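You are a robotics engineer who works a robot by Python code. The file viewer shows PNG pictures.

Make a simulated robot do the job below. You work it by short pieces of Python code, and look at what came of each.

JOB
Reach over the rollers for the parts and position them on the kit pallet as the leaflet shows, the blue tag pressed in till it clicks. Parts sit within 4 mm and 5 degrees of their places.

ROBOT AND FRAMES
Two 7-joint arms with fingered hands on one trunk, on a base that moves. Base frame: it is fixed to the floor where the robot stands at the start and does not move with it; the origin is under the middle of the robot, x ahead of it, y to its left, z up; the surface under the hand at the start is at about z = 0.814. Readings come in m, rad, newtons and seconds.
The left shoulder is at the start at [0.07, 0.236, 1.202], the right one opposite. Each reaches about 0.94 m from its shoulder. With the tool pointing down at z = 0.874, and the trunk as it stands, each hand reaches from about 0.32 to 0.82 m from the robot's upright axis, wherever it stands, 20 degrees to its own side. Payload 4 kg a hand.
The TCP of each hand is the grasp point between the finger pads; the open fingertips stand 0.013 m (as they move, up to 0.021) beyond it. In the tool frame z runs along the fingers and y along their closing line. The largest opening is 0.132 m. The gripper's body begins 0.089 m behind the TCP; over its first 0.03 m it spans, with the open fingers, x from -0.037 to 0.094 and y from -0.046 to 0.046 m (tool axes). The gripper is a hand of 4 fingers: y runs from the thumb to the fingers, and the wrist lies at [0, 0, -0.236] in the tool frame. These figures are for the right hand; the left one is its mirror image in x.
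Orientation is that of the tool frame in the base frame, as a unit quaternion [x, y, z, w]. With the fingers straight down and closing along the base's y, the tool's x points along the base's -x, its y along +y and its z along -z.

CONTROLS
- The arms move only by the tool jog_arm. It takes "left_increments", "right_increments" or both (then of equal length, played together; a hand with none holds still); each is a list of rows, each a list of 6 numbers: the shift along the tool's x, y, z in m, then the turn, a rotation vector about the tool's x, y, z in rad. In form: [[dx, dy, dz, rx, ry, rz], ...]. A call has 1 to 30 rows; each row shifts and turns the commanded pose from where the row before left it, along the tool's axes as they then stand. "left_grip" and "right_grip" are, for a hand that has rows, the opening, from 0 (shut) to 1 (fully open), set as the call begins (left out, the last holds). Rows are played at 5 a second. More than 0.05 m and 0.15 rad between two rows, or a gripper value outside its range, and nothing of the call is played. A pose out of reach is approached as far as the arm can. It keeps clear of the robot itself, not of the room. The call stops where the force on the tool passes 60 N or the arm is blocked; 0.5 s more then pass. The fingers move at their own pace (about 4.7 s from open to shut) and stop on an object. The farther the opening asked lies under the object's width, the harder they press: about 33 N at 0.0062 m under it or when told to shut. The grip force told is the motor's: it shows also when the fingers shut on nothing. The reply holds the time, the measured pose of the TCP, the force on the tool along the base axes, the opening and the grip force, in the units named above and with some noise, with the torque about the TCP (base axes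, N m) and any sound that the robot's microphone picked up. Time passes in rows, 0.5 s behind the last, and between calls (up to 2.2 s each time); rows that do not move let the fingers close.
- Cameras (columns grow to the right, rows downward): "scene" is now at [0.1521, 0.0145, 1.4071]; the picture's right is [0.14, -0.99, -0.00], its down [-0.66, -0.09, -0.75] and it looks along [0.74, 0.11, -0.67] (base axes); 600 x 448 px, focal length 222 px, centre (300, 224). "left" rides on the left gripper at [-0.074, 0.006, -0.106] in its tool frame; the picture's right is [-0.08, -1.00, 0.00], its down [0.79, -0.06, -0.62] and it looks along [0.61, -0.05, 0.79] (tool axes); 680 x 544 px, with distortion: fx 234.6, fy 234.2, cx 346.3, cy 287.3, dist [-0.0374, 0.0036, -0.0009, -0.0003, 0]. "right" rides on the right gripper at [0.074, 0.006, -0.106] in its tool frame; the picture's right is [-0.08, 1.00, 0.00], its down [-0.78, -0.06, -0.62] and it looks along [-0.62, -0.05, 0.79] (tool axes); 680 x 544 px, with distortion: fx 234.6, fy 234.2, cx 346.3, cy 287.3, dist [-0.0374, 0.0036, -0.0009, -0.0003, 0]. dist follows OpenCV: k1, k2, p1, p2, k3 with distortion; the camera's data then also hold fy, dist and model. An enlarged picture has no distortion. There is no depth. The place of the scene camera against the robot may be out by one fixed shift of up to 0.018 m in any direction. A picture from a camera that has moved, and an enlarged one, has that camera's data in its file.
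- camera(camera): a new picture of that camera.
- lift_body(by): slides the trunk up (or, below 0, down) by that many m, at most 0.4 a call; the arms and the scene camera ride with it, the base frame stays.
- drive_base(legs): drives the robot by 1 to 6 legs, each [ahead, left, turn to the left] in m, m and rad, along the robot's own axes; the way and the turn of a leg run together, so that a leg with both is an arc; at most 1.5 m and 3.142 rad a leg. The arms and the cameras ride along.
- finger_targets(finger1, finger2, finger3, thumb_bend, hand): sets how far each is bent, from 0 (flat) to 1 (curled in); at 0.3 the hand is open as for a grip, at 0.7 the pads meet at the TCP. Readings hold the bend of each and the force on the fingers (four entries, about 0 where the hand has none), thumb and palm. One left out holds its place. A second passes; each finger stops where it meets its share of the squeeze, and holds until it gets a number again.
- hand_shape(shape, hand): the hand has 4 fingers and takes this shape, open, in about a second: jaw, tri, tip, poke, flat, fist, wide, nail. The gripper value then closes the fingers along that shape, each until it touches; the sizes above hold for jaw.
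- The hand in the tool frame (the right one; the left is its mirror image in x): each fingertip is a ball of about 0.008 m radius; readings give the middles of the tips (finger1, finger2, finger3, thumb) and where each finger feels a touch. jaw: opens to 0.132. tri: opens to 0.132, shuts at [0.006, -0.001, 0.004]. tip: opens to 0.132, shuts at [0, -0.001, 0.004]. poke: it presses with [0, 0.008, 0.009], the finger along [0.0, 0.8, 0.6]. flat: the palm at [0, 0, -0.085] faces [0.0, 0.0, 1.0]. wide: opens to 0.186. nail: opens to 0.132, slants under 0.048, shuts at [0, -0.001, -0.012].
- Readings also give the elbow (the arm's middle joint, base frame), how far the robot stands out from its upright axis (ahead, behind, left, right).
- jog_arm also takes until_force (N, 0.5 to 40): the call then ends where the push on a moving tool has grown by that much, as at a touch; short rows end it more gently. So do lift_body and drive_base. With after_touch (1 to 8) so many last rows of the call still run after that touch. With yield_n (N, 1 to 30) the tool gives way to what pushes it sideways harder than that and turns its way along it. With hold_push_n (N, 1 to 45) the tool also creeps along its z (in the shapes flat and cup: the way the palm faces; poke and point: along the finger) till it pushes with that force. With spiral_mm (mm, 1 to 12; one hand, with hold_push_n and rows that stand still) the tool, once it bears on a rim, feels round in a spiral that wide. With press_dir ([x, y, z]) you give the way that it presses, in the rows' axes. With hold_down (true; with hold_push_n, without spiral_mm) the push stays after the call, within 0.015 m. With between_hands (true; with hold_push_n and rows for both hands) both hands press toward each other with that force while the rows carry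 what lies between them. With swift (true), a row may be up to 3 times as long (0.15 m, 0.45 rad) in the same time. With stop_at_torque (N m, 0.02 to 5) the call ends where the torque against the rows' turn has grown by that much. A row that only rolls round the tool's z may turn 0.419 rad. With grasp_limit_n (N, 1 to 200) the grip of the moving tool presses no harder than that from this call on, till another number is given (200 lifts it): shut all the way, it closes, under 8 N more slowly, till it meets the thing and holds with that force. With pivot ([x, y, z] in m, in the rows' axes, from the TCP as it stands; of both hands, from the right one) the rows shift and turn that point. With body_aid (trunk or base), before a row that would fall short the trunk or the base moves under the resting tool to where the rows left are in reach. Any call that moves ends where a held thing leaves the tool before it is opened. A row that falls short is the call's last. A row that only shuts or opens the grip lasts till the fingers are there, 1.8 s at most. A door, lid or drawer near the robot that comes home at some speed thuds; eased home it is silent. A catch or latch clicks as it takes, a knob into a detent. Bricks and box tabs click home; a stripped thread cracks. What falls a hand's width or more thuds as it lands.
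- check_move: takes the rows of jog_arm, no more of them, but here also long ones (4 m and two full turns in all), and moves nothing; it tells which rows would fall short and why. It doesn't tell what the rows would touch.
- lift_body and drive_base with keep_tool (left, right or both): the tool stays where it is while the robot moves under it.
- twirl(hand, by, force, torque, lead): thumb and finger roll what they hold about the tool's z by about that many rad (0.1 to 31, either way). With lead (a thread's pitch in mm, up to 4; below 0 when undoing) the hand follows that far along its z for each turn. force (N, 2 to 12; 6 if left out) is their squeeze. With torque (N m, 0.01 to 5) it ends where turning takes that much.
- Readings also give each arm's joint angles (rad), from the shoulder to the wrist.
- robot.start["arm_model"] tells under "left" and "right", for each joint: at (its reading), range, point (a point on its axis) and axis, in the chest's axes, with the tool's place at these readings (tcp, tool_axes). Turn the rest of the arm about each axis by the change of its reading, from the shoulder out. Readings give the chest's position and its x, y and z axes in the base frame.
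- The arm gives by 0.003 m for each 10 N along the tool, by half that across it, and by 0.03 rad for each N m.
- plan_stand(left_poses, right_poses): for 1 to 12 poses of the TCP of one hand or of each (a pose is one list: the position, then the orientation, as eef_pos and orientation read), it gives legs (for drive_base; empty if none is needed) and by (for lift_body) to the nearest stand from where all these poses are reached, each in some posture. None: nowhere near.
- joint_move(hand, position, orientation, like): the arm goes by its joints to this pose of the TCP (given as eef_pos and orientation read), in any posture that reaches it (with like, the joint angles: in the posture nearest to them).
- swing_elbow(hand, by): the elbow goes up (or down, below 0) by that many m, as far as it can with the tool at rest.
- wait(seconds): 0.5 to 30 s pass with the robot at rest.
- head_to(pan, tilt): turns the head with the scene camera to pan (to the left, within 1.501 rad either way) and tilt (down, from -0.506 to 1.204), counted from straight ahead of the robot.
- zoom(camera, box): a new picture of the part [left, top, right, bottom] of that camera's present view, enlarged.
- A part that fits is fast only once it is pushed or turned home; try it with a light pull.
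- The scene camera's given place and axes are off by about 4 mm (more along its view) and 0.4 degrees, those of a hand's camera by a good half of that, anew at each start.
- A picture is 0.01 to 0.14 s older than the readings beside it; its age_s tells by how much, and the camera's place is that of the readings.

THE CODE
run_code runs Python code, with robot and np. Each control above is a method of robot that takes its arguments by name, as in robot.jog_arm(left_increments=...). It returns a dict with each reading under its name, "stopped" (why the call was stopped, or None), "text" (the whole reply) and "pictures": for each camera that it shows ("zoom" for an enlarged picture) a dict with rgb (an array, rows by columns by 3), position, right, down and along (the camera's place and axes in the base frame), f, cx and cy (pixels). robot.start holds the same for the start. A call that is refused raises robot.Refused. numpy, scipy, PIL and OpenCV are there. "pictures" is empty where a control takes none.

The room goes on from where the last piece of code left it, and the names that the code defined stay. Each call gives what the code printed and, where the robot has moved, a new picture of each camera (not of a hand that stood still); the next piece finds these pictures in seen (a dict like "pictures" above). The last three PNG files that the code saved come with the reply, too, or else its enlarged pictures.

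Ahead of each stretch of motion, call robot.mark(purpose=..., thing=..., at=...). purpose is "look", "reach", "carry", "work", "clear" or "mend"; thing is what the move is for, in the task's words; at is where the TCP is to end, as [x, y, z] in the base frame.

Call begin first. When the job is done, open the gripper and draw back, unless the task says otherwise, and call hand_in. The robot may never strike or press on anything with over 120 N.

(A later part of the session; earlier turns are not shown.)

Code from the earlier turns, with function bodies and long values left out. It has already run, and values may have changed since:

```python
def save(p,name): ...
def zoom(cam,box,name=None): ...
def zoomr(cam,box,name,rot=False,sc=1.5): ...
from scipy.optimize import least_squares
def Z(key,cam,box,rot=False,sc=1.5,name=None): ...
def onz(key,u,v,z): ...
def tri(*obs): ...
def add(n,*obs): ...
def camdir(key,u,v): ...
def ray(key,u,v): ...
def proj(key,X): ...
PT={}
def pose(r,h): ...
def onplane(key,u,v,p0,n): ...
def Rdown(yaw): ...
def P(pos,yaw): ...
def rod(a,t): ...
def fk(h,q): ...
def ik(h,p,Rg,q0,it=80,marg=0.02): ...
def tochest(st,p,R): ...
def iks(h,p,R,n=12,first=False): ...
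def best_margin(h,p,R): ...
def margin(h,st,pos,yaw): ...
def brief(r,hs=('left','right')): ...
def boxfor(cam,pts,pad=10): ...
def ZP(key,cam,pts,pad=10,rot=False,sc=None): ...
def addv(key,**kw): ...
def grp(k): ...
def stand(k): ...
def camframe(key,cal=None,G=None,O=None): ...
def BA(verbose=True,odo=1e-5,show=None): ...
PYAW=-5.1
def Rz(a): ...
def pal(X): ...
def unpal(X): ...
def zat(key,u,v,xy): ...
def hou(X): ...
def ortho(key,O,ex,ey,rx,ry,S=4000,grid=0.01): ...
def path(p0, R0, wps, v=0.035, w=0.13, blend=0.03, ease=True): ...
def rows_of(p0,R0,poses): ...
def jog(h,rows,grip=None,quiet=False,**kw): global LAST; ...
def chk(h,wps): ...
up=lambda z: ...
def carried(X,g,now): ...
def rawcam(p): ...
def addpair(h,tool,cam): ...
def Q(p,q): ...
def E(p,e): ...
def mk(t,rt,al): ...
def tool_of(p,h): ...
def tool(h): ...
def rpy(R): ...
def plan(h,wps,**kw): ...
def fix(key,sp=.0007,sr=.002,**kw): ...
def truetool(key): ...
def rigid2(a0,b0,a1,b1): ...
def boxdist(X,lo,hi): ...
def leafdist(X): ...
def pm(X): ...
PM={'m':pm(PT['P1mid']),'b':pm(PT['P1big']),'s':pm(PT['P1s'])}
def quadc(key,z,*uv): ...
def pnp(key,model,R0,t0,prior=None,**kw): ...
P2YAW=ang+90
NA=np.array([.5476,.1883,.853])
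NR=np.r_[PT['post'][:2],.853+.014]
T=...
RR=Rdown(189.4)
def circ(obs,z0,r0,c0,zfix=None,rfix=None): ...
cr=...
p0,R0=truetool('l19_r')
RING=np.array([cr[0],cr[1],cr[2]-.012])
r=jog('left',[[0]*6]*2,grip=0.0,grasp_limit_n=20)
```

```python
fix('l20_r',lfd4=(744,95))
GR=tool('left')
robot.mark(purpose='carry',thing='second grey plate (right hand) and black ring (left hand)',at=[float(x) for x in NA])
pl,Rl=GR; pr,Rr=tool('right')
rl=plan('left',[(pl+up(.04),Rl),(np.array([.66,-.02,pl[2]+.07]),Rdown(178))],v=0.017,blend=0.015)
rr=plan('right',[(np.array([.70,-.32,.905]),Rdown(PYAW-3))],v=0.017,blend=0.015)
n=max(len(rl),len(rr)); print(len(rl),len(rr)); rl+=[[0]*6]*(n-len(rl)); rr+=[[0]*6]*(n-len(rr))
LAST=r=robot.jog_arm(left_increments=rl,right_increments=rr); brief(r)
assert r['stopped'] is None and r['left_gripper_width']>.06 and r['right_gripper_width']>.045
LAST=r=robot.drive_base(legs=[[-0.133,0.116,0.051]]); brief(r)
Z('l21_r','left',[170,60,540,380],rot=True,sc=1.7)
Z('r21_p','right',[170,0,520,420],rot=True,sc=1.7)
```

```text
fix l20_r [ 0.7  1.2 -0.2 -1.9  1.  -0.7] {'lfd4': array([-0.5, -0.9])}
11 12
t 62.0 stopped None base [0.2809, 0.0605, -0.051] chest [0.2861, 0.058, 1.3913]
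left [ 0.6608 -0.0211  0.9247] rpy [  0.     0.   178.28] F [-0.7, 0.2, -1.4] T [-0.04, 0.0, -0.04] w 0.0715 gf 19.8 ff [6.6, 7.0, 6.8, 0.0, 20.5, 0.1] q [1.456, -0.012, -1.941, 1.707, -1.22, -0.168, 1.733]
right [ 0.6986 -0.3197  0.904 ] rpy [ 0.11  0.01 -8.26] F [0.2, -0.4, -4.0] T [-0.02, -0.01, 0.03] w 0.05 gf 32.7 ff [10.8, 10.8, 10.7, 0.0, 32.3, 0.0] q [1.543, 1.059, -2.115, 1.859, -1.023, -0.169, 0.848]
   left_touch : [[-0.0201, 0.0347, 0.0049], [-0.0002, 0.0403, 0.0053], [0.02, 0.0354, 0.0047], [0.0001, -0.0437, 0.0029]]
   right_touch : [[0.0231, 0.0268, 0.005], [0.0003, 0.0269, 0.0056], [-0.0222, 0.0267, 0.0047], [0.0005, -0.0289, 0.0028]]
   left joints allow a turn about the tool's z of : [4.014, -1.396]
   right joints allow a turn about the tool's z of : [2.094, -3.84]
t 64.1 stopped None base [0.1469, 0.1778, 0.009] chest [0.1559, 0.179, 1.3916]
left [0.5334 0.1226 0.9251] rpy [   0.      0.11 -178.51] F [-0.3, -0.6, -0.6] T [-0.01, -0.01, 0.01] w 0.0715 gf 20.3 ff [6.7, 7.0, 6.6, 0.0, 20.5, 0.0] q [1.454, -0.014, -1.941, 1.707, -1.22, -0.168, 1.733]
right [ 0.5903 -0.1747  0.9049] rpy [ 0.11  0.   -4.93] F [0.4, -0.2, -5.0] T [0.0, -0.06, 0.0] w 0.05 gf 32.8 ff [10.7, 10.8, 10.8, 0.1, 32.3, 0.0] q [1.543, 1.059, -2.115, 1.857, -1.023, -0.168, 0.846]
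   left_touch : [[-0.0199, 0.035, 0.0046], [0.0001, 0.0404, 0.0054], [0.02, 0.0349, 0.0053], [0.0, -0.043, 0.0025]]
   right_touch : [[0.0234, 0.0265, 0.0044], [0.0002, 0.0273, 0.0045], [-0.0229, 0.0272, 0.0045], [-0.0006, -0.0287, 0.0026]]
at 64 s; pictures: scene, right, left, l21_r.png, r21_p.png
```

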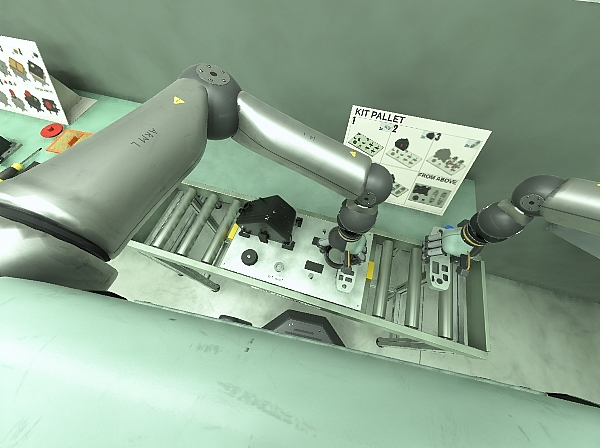

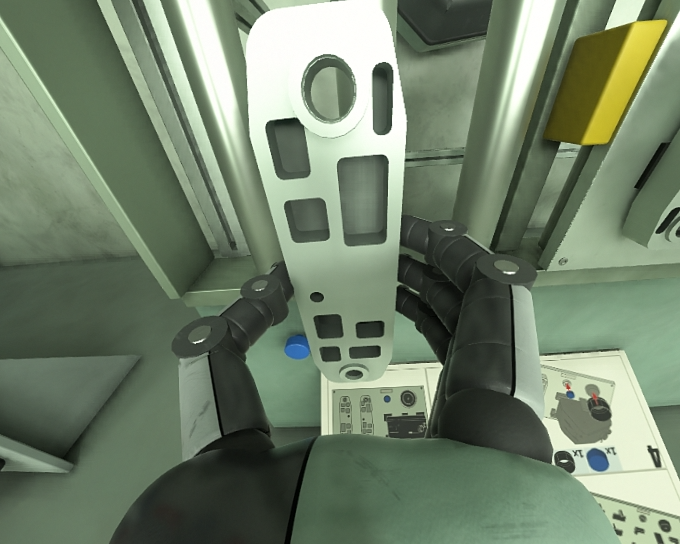

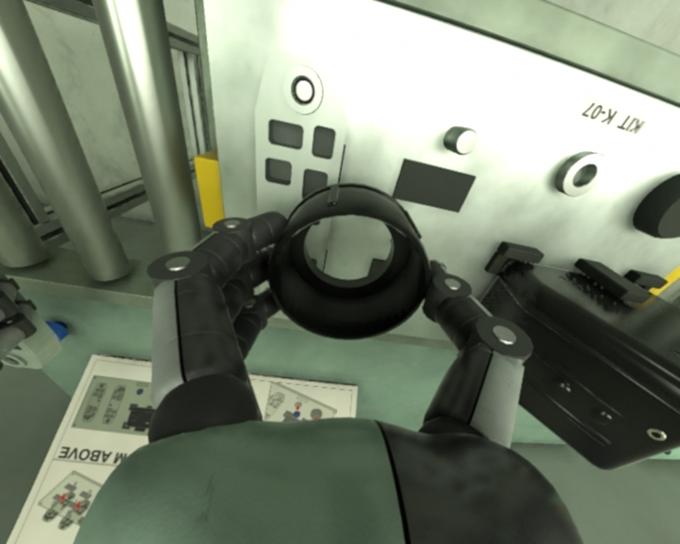

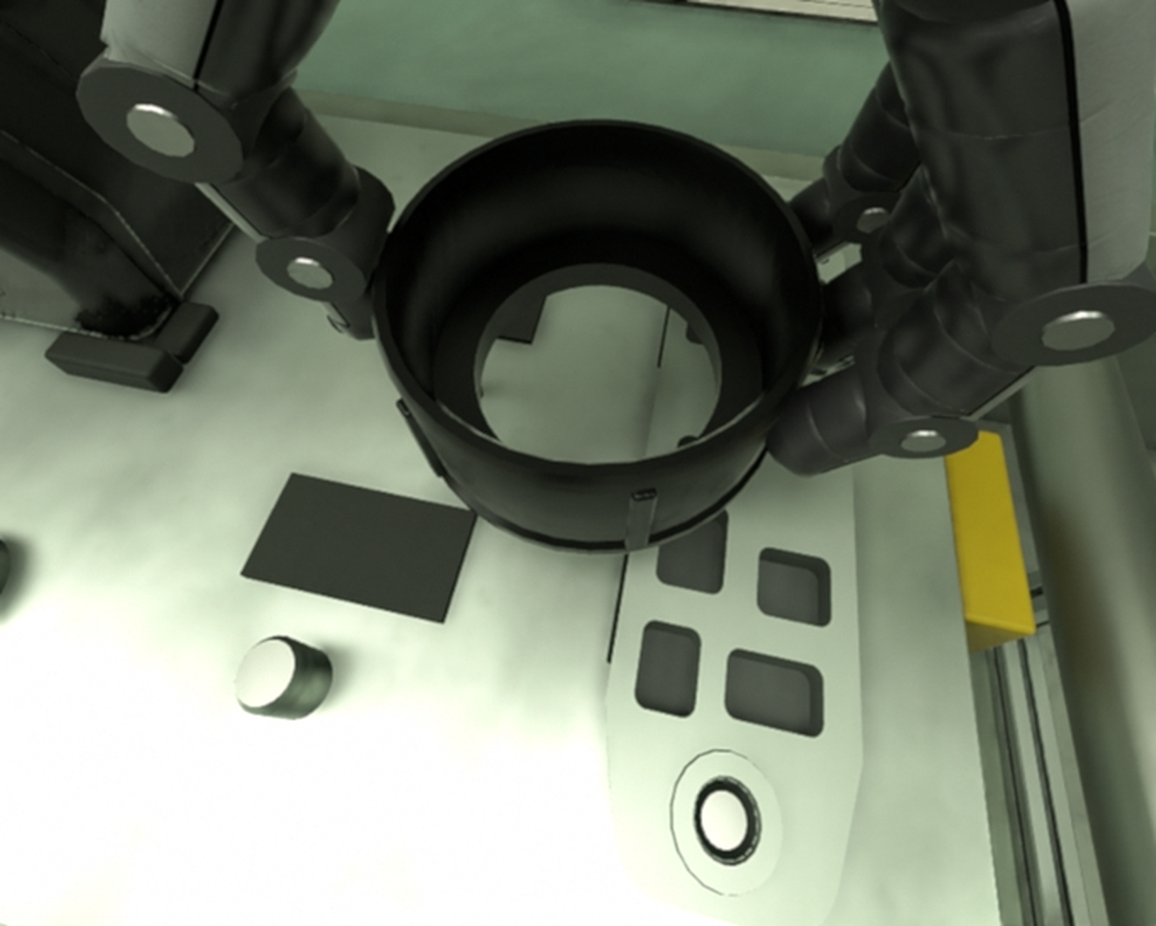

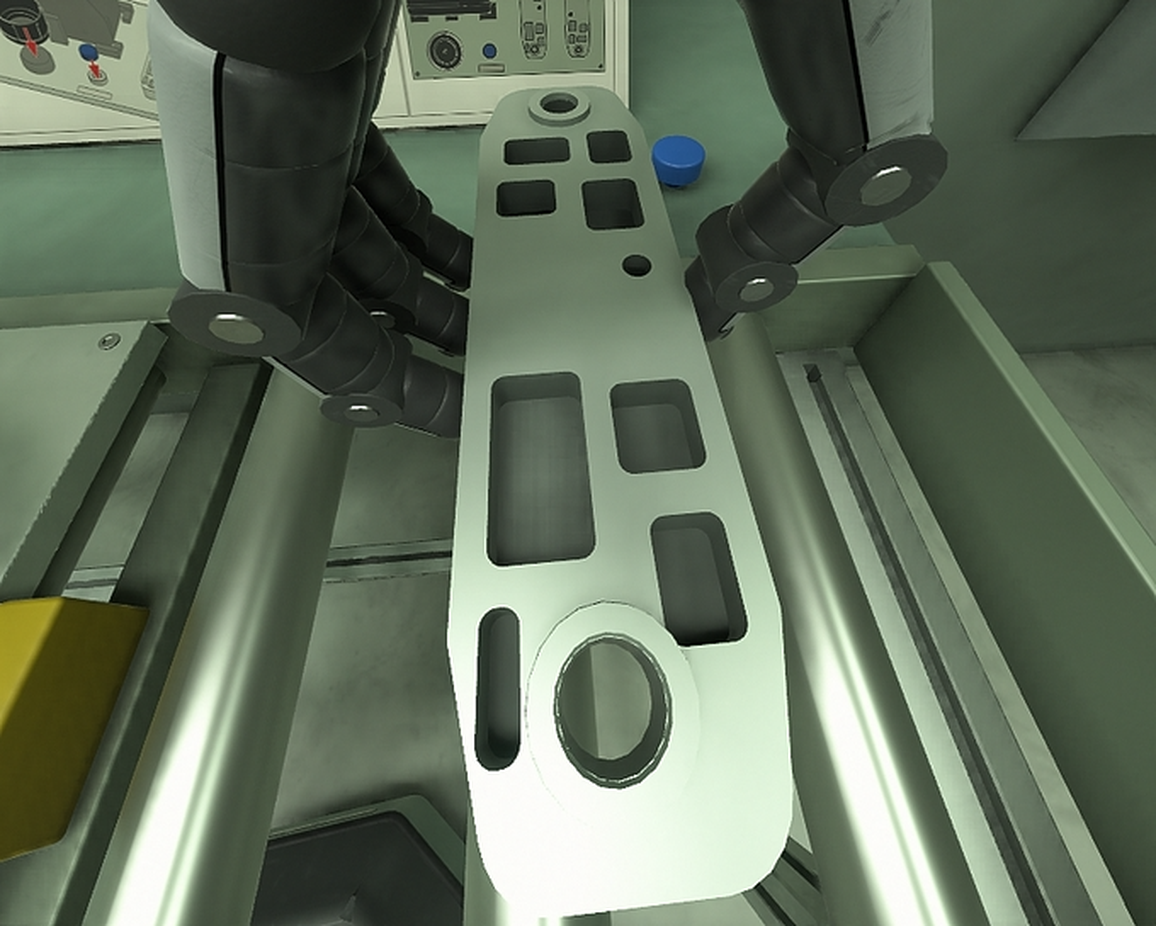

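```python
ZP('r21_tag','right',[PT['tag']+[dx,dy,dz] for dx in(-.02,.02) for dy in(-.02,.02) for dz in(0,-.022)],3,rot=True,sc=1.2)
ZP('l21_sock','left',[PT['sock']+[dx,dy,dz] for dx in(-.02,.02) for dy in(-.02,.02) for dz in(0,-.012)],3,rot=True,sc=1.2)
fix('r21_p',scrFR=(109,341))
fix('r17_p',lfBR=(166,885))
Rn,t=pnp('r17_p',PM,Rz(P2YAW-90),np.array([.8817,-.3246,.8413]),prior=[.003,.003,.002,.003,.003,.02],m=(559,103),s=(637,265),b=(613,709),c4=(448,645),c2=(781,606))
G=truetool('r17_p'); HP2=(G[1].T@Rn,G[1].T@(t-G[0])); print(HP2[1])
Qm,tm,ang=rigid2(Rn@PM['m']+t,Rn@PM['b']+t,PT['Af'],PT['An'])
NA=Qm@G[0]+tm+up(.017); RNA=Qm@G[1]; print(NA,rpy(RNA))
RNR=Rdown(159.4); NR=np.r_[PT['post'][:2],GR[0][2]+.014]+RNR@[0,.0015,0]; print(NR)
rl=plan('left',[([.48,.22,.925],Rdown(170)),(NR+up(.04)+[-.004,0,0],RNR)],v=0.026,blend=0.03)
rr=plan('right',[(NA+[.004,-.04,.052],RNA),(NA+up(.028),RNA)],v=0.024,blend=0.03)
n=max(len(rl),len(rr)); print(len(rl),len(rr)); rl+=[[0]*6]*(n-len(rl)); rr+=[[0]*6]*(n-len(rr))
print(robot.check_move(left_increments=rl,right_increments=rr)['text'])
```

```text
fix r21_p [ 1.3 -0.  -1.2  0.3  4.1  0.2] {'scrFR': array([-1.2,  0.1])}
fix r17_p [-0.4 -0.6 -0.4  0.7 -0.  -0.6] {'lfBR': array([0.1, 1.3])}
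pnp [ 0.8818 -0.3254  0.8417] [ -0.05  -0.05 -96.71] {'m': array([-1.1, -0.7]), 's': array([-0.7,  0.6]), 'b': array([ 1.8, -3.2]), 'c4': array([-0.6, -2.3]), 'c2': array([1.3, 5.2])}
[-0.0004 -0.0004 -0.0057]
[0.5463 0.1877 0.853 ] [ 0.21 -0.16 -5.65]
[0.4877 0.4071 0.8682]
14 19
every row is in reach
left fingertips at the last pose, as now bent (base frame): [[0.45, 0.377, 0.903], [0.469, 0.362, 0.904], [0.492, 0.36, 0.904], [0.503, 0.452, 0.906]]
right fingertips at the last pose, as now bent (base frame): [[0.526, 0.223, 0.876], [0.549, 0.22, 0.876], [0.572, 0.218, 0.876], [0.543, 0.154, 0.878]]
at 64 s; pictures: scene, r21_tag.png, l21_sock.png
```

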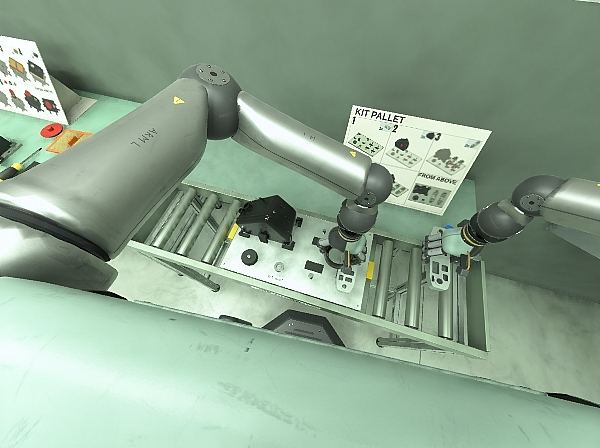

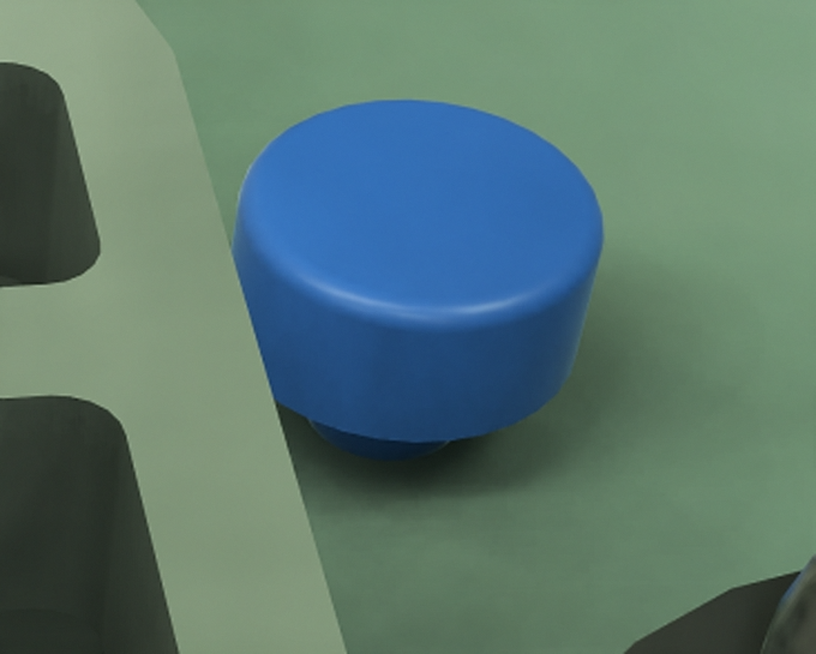

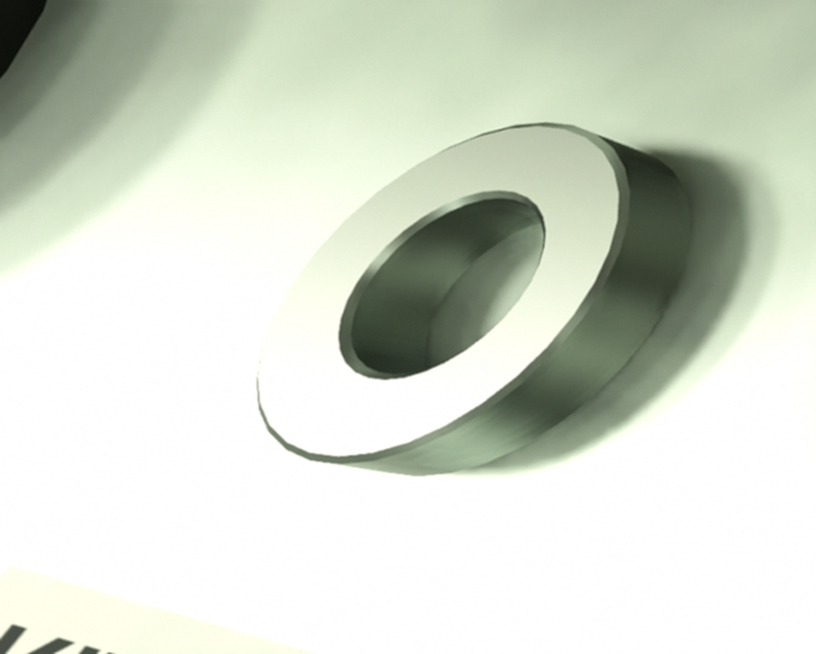

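```python
LAST=r=robot.jog_arm(left_increments=rl+[[0]*6],right_increments=rr+[[0]*6]); brief(r)
Z('r22_p','right',[170,0,520,420],rot=True,sc=1.7,name='tmp.png')
Z('r22_all','right',[0,0,680,440],rot=True,sc=1.7)
Z('r22_hole','right',[270,40,390,136],rot=True,sc=1.5)
ZP('s22_p','scene',[PT[n] for n in ['scrNR','scrFR','An','Af','sock']],5)
```

```text
t 69.0 stopped None base [0.147, 0.1777, 0.007] chest [0.1557, 0.1818, 1.3921]
left [0.4851 0.4048 0.9079] rpy [  0.23   0.04 159.27] F [-0.3, -0.7, -0.9] T [0.02, -0.04, 0.01] w 0.0715 gf 20.0 ff [6.6, 7.0, 6.7, 0.0, 20.3, 0.0] q [1.504, 0.822, -2.173, 2.224, -1.049, -0.417, 0.934]
right [0.5461 0.1881 0.8814] rpy [ 0.23 -0.1  -5.27] F [-0.5, 0.4, -5.6] T [0.02, 0.01, 0.01] w 0.0496 gf 32.7 ff [10.5, 10.5, 10.5, 0.0, 31.4, 0.1] q [1.347, 0.145, -1.955, 1.712, -1.185, -0.283, 1.656]
   left_touch : [[-0.0201, 0.0352, 0.0052], [-0.0005, 0.04, 0.0053], [0.02, 0.0352, 0.0053], [0.0, -0.0431, 0.0034]]
   right_touch : [[0.0224, 0.027, 0.0054], [0.0006, 0.0274, 0.0045], [-0.0225, 0.0279, 0.0048], [0.0002, -0.029, 0.0037]]
   left joints allow a turn about the tool's z of : [4.014, -2.094]
   right joints allow a turn about the tool's z of : [1.396, -4.887]
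at 69 s; pictures: scene, right, left, r22_all.png, r22_hole.png, s22_p.png
```

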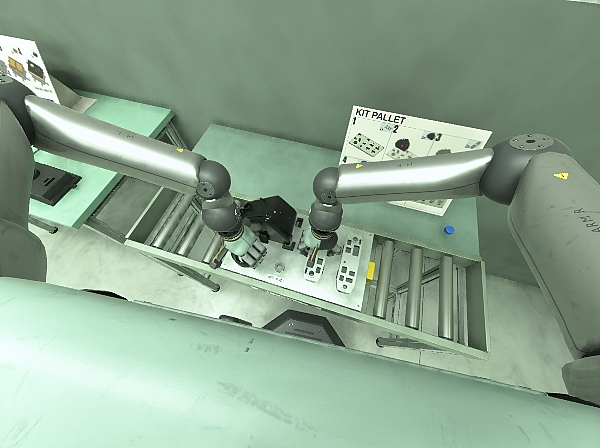

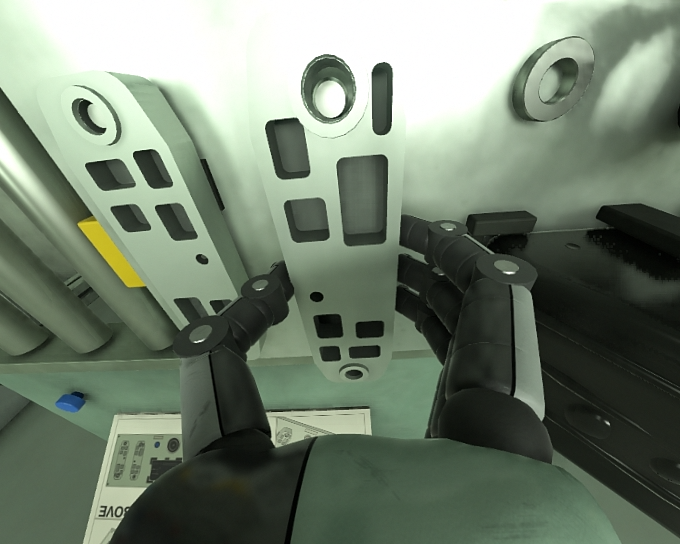

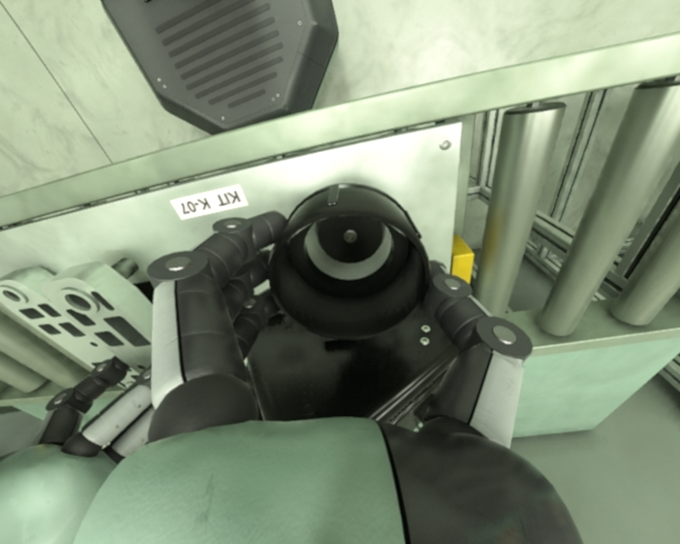

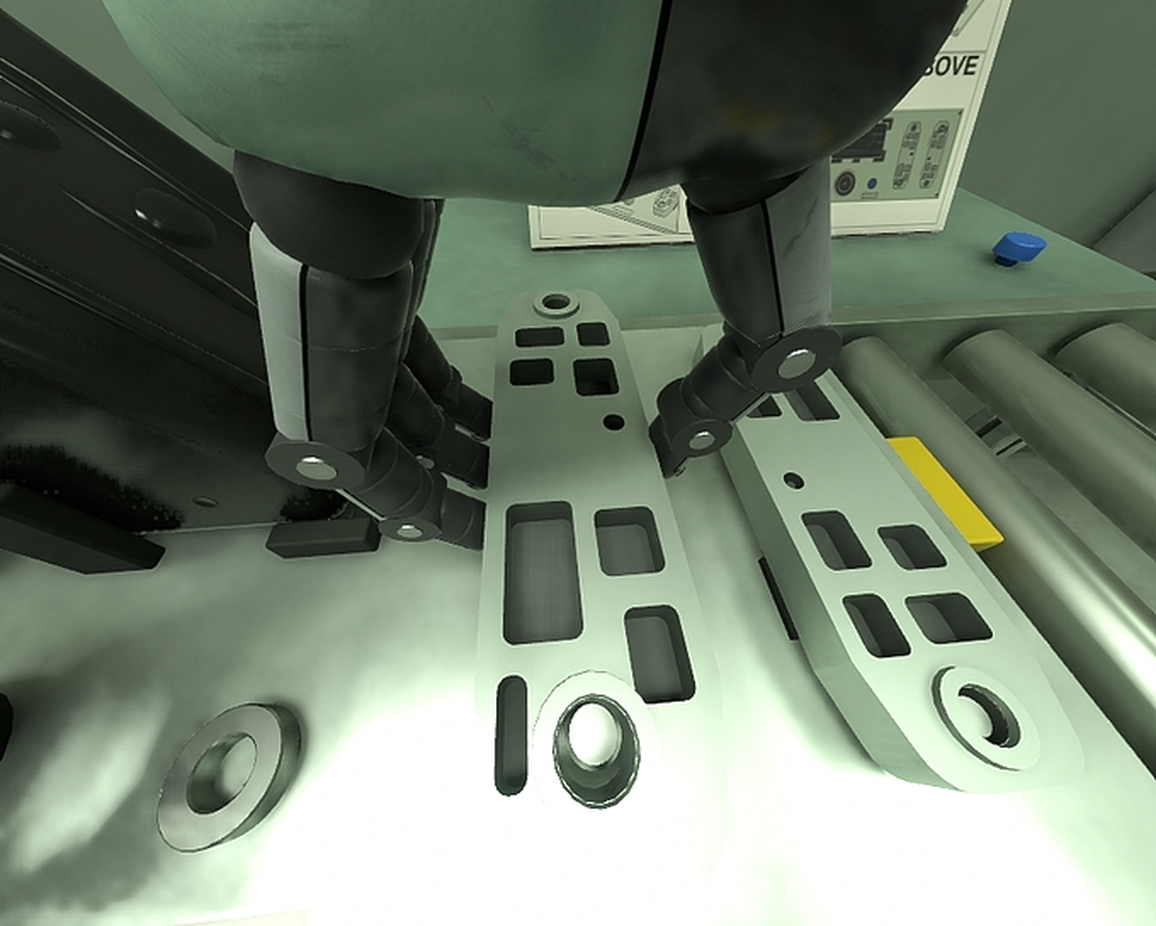

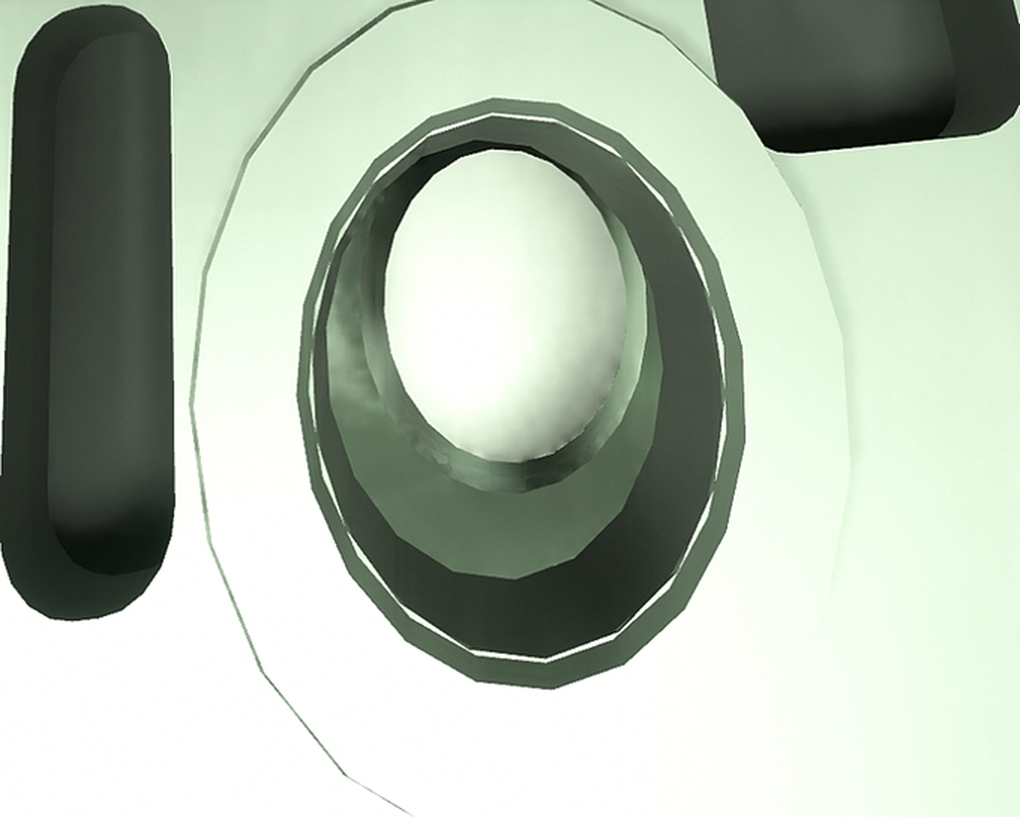

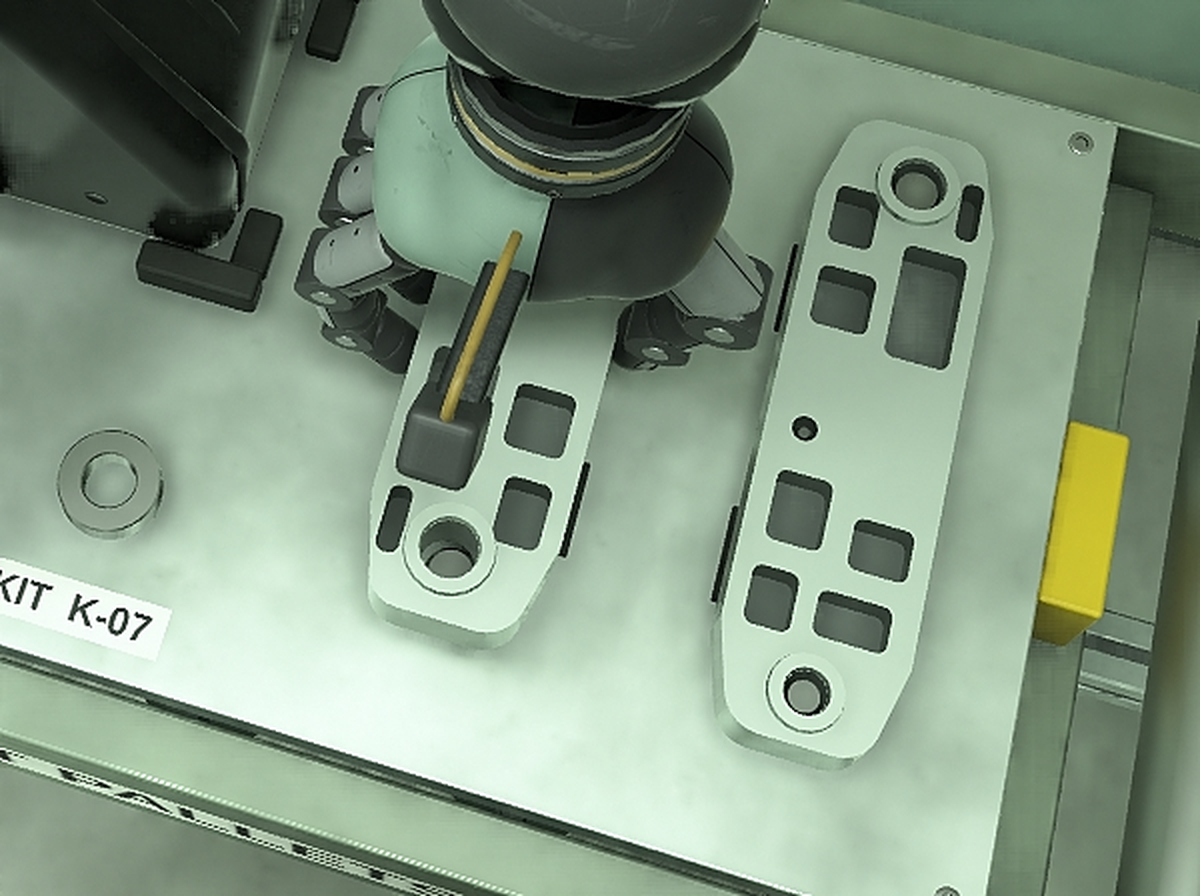

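```python
o,d=ray('r22_hole',505,306); uvA=tuple(proj('r22_all',o+d*.1)); print(uvA)
PT['Bs_top']=np.r_[PT['Bs'][:2],.858]
fix('r22_all',sp=.0015,sr=.003,An=uvA,sock=(221.5,773),lfBL=(530,249),lfBR=(943,231),Bs_top=(793,481))
T=truetool('r22_all'); print(T[0],rpy(T[1]))
Rn,t=T[1]@HP2[0],T[0]+T[1]@HP2[1]
for n,k in zip('bsm',['An','As','Af']): print(n,Rn@PM[n]+t,PT[k]-(Rn@PM[n]+t),proj('r22_all',Rn@PM[n]+t))
print('through hole',onz('r22_hole',505,306,.856)-onz('r22_hole',495,360,t[2]-.021))
fix('s22_p',sp=.0005,sr=.001,scrFR=(1081,142),sock=(109,479),Bn=(806,693),Bf=(918,187))
print('scene b',PT['An']-onz('s22_p',449,547,t[2]+.0027))
ZP('r22_tag','right',[PT['tag']+[dx,dy,dz] for dx in(-.02,.02) for dy in(-.02,.02) for dz in(0,-.022)],3,rot=True,sc=1.2)
Z('l22_p','left',[0,225,190,420],rot=True,sc=1.5)
print(proj('l22_p',PT['An']),proj('l22_p',Rn@PM['b']+t),proj('l22_p',Rn@PM['s']+t))
```

```text
(np.float64(593.4007125148509), np.float64(734.5088812339095))
fix r22_all [-0.6 -2.  -2.6 -3.5  0.2  1.4] {'An': array([-0.5, -0.1]), 'sock': array([-2.8,  1.9]), 'lfBL': array([ 1.5, -0.2]), 'lfBR': array([-1.2, -0.5]), 'Bs_top': array([-0.4,  1.7])}
[0.545  0.1889 0.881 ] [ 0.16 -0.34 -5.51]
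b [0.466  0.1973 0.8892] [ 0.0015 -0.001  -0.033 ] [597.2493 748.217 ]
s [0.5521 0.1717 0.8867] [ 0.0017 -0.0012 -0.0313] [613.1373 421.801 ]
m [0.6303 0.1809 0.8894] [ 0.0013 -0.0014 -0.0335] [555.0775 300.7437]
through hole [ 0.0017 -0.0014 -0.0097]
fix s22_p [-0.3  0.2  0.  -0.5 -0.5  0.6] {'scrFR': array([ 1.3, -1.8]), 'sock': array([ 0.4, -0.9]), 'Bn': array([-1.1,  0.8]), 'Bf': array([-1. ,  2.3])}
scene b [ 0.0021 -0.0018 -0.0332]
[419.3544 589.2314] [561.5385 494.3368] [298.2941 239.363 ]
at 69 s; pictures: r22_tag.png, l22_p.png
```

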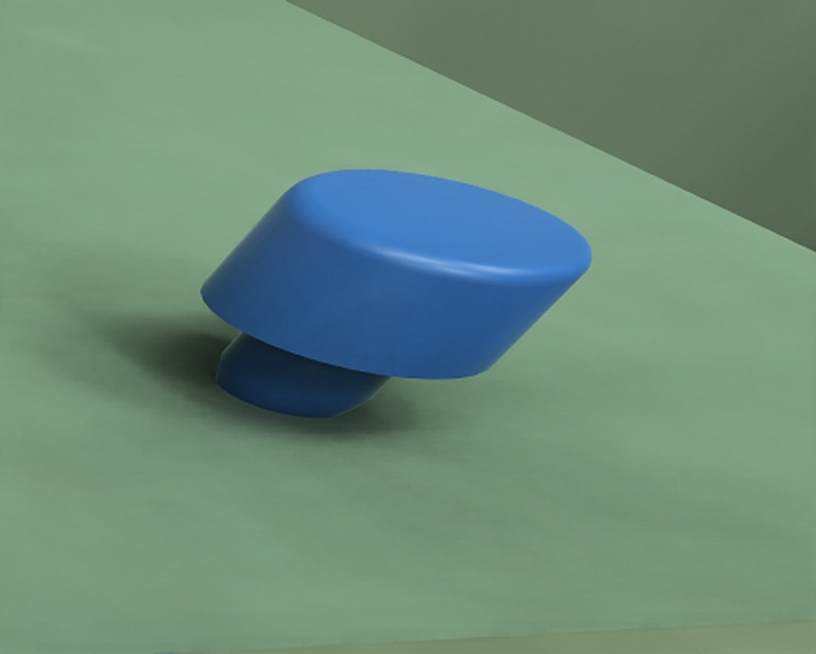

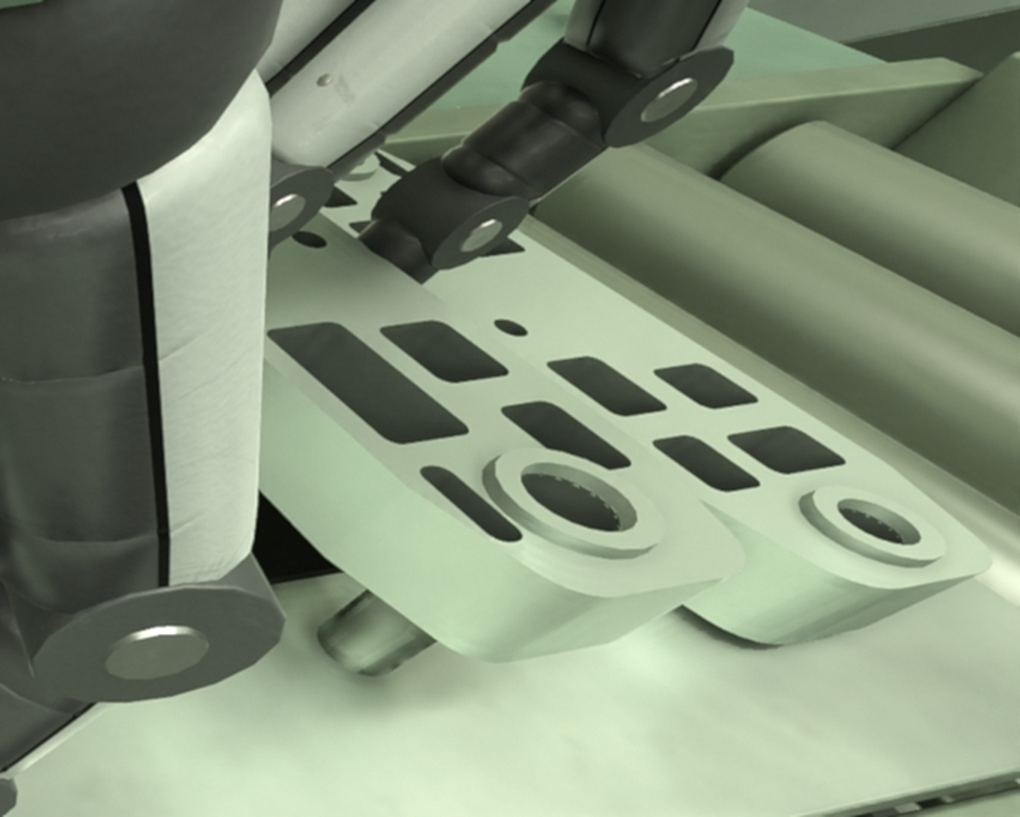

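```python
robot.mark(purpose='carry',thing='second grey plate',at=[float(x) for x in NA])
sh=np.array([.0020,-.0017,0]); p0,R0=T
rows=rows_of(p0,R0,[(p0+sh*.6+up(-.001),R0),(p0+sh+up(-.003),R0)]+[(p0+sh+up(-.003-.003*k),R0) for k in range(1,10)])
r=jog('right',rows,until_force=8)
Z('r23_p','right',[170,0,520,420],rot=True,sc=1.7)
ZP('s23_p','scene',[PT[n] for n in ['scrNR','scrFR','An','Af','sock']],5)
```

```text
t 71.5 stopped None base [0.147, 0.1777, 0.007] chest [0.1548, 0.1823, 1.3931]
right [0.5481 0.1869 0.8537] rpy [ 0.24 -0.22 -5.27] F [-1.9, -0.4, 1.2] T [0.01, 0.02, 0.01] w 0.0496 gf 32.8 ff [10.4, 10.5, 10.7, 0.1, 31.9, 0.0] q [1.299, 0.136, -1.983, 1.642, -1.138, -0.307, 1.595]
   left_touch : [[-0.0208, 0.0354, 0.005], [0.0004, 0.0403, 0.0052], [0.0213, 0.0347, 0.0051], [-0.0001, -0.0426, 0.0032]]
   right_touch : [[0.0226, 0.0267, 0.0051], [0.0003, 0.0273, 0.0048], [-0.023, 0.0275, 0.0055], [0.0002, -0.0287, 0.0045]]
   right joints allow a turn about the tool's z of : [1.571, -4.887]
at 72 s; pictures: scene, right, r23_p.png, s23_p.png
```

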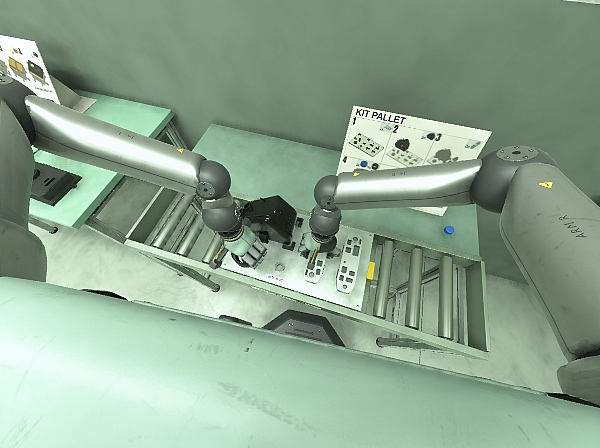

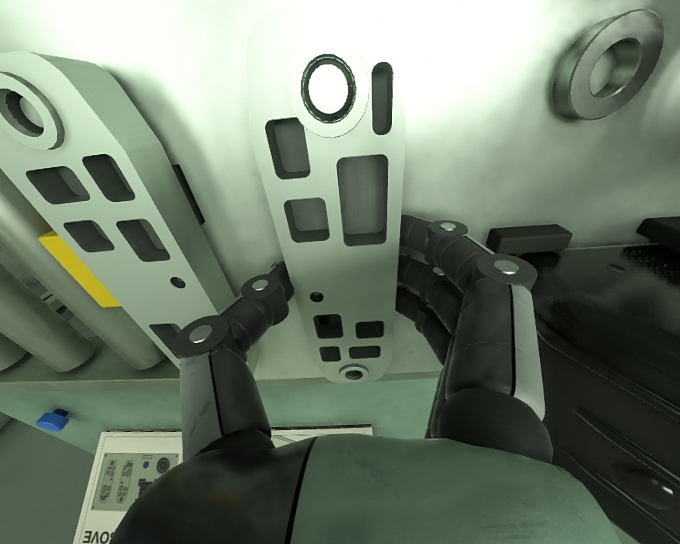

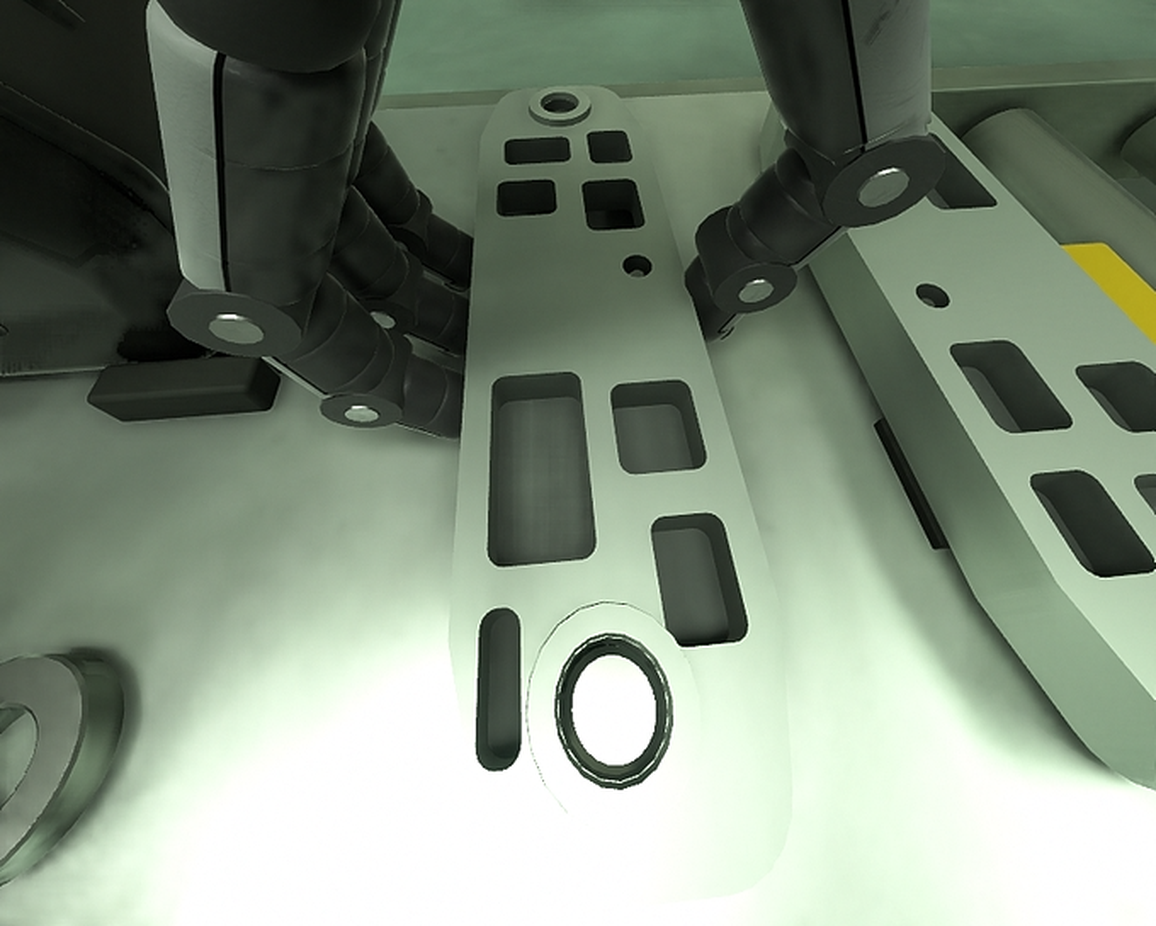

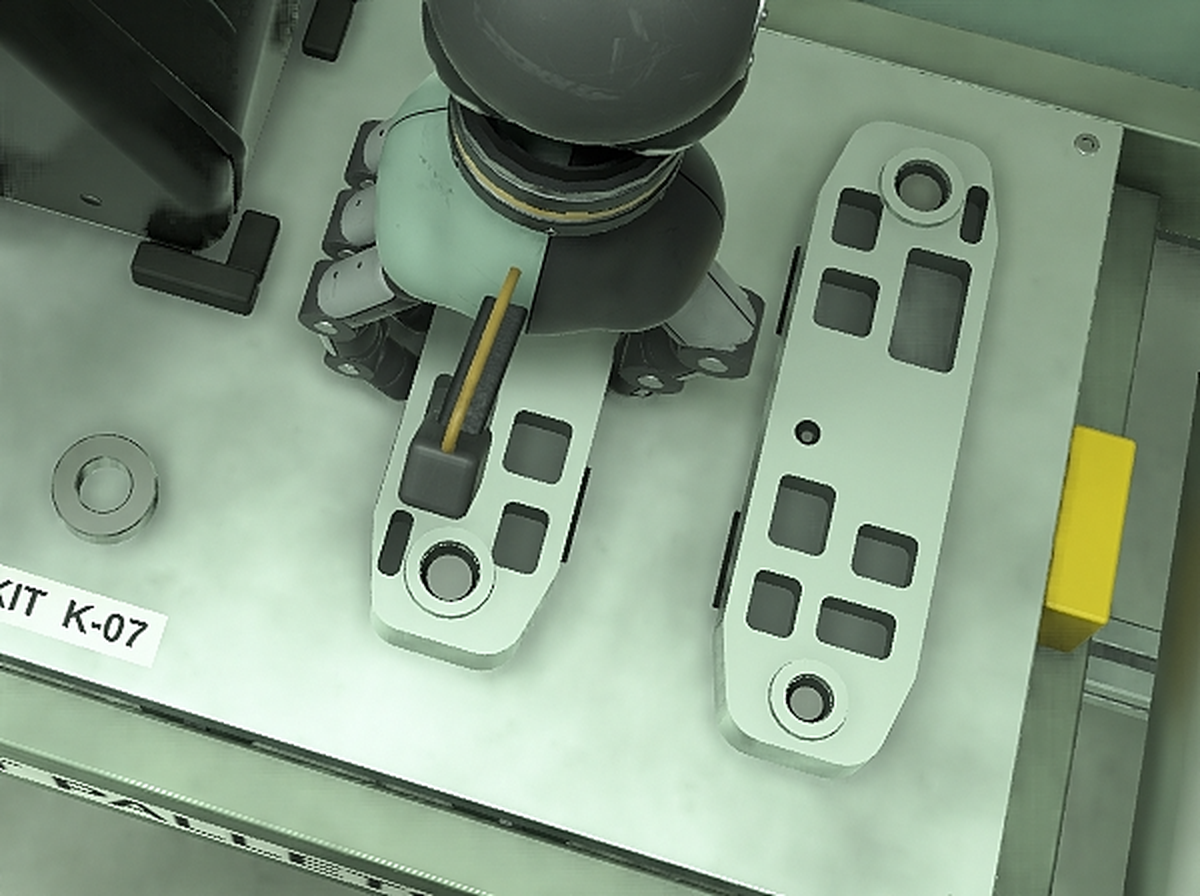

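```python
c1=circ([('r21_tag',[(300,413),(420,442),(520,423),(570,378)]),('r22_tag',[(202,293),(300,359),(400,378),(480,375)]),('l19_tag',[(157,235),(200,345),(300,437),(400,470)])],.83,.0145,PT['tag'])
c2=circ([('r21_tag',[(315,428),(390,460),(445,445)]),('r22_tag',[(217,380),(270,410),(330,416)])],.8215,.007,PT['tag'],zfix=.0005)
c3=circ([('r21_tag',[(290,122),(405,99),(540,135),(600,215)]),('r22_tag',[(360,169),(480,185),(570,225)]),('l19_tag',[(320,140),(450,190),(550,295),(588,395)])],.841,.014,PT['tag'])
c4=circ([('l21_sock',[(339,340),(385,379),(500,320),(546,235),(505,190),(400,237)])],.8436,.008,PT['sock'],zfix=.0001)
c5=circ([('l21_sock',[(352,338),(400,250),(505,197)])],.8428,.008,PT['sock'],zfix=.0001)
p0,R0=tool('right')
robot.mark(purpose='clear',thing='second grey plate',at=[float(x) for x in p0+up(.05)])
r=jog('right',[[0]*6]*3,grip=0.54)
assert r['right_gripper_width']>0.064
TAG=np.array([.7338,-.2555,.8415]); RT=Rdown(-5)
robot.mark(purpose='reach',thing='blue tag',at=[float(x) for x in TAG])
rows=plan('right',[(p0+up(.06),R0),(TAG+up(.07)+[-.012,.03,0],RT),(TAG+up(.03),RT)],v=0.036,blend=0.022); print(len(rows))
r=jog('right',rows[:4],quiet=True)
assert r['stopped'] is None
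r=jog('right',rows[4:],grip=0.36)
print(r['right_fingertips'])
Z('r24_t','right',[220,130,480,340],rot=True,sc=1.7)
ZP('s24_p','scene',[PT[n] for n in ['scrNR','scrFR','An','Af','sock']],5)
Z('l24_r','left',[170,60,540,380],rot=True,sc=1.7)
```

```text
circle [ 0.7331 -0.2553  0.8284  0.0144] rms mm 0.29
circle [ 0.7323 -0.2542  0.8205  0.0066] rms mm 0.09
circle [ 0.7329 -0.2546  0.8419  0.0143] rms mm 0.51
circle [0.4744 0.3021 0.8436 0.0087] rms mm 0.12
circle [0.4742 0.3015 0.8428 0.0086] rms mm 0.0
t 74.2 stopped None base [0.147, 0.1777, 0.007] chest [0.1563, 0.1835, 1.393]
right [0.5476 0.1871 0.853 ] rpy [ 0.12 -0.11 -5.39] F [0.0, 0.0, -0.4] T [-0.02, 0.0, -0.02] w 0.0707 gf 0.0 ff [0.0, 0.0, 0.0, 0.0, 0.0, 0.0] q [1.3, 0.136, -1.981, 1.644, -1.14, -0.305, 1.597]
   left_mean force : [0.07, -0.06, -0.69]
   left_touch : [[-0.0203, 0.0354, 0.0047], [-0.0002, 0.0393, 0.0051], [0.0197, 0.0351, 0.0045], [0.0, -0.0438, 0.0032]]
   right_mean force : [-0.51, -0.06, -0.65]
   right joints allow a turn about the tool's z of : [1.571, -4.887]
17
t 79.2 stopped None base [0.147, 0.1777, 0.007] chest [0.1553, 0.1798, 1.3924]
right [ 0.7329 -0.2569  0.8662] rpy [ 0.12 -0.11 -5.27] F [-0.2, 0.2, 1.2] T [0.02, 0.02, 0.01] w 0.0475 gf 0.0 ff [0.0, 0.0, 0.1, 0.1, 0.1, 0.0] q [1.424, 0.763, -2.114, 1.065, -0.939, 0.197, 0.497]
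   left_touch : [[-0.0201, 0.0346, 0.0055], [0.0006, 0.0402, 0.0049], [0.0197, 0.035, 0.0053], [0.0004, -0.0425, 0.0025]]
   right joints allow a turn about the tool's z of : [2.793, -3.665]
[[0.0227, 0.0311, 0.0053], [0.0001, 0.031, 0.0046], [-0.0233, 0.0315, 0.0043], [0.0002, -0.0325, 0.0039]]
at 79 s; pictures: scene, right, r24_t.png, s24_p.png, l24_r.png
```

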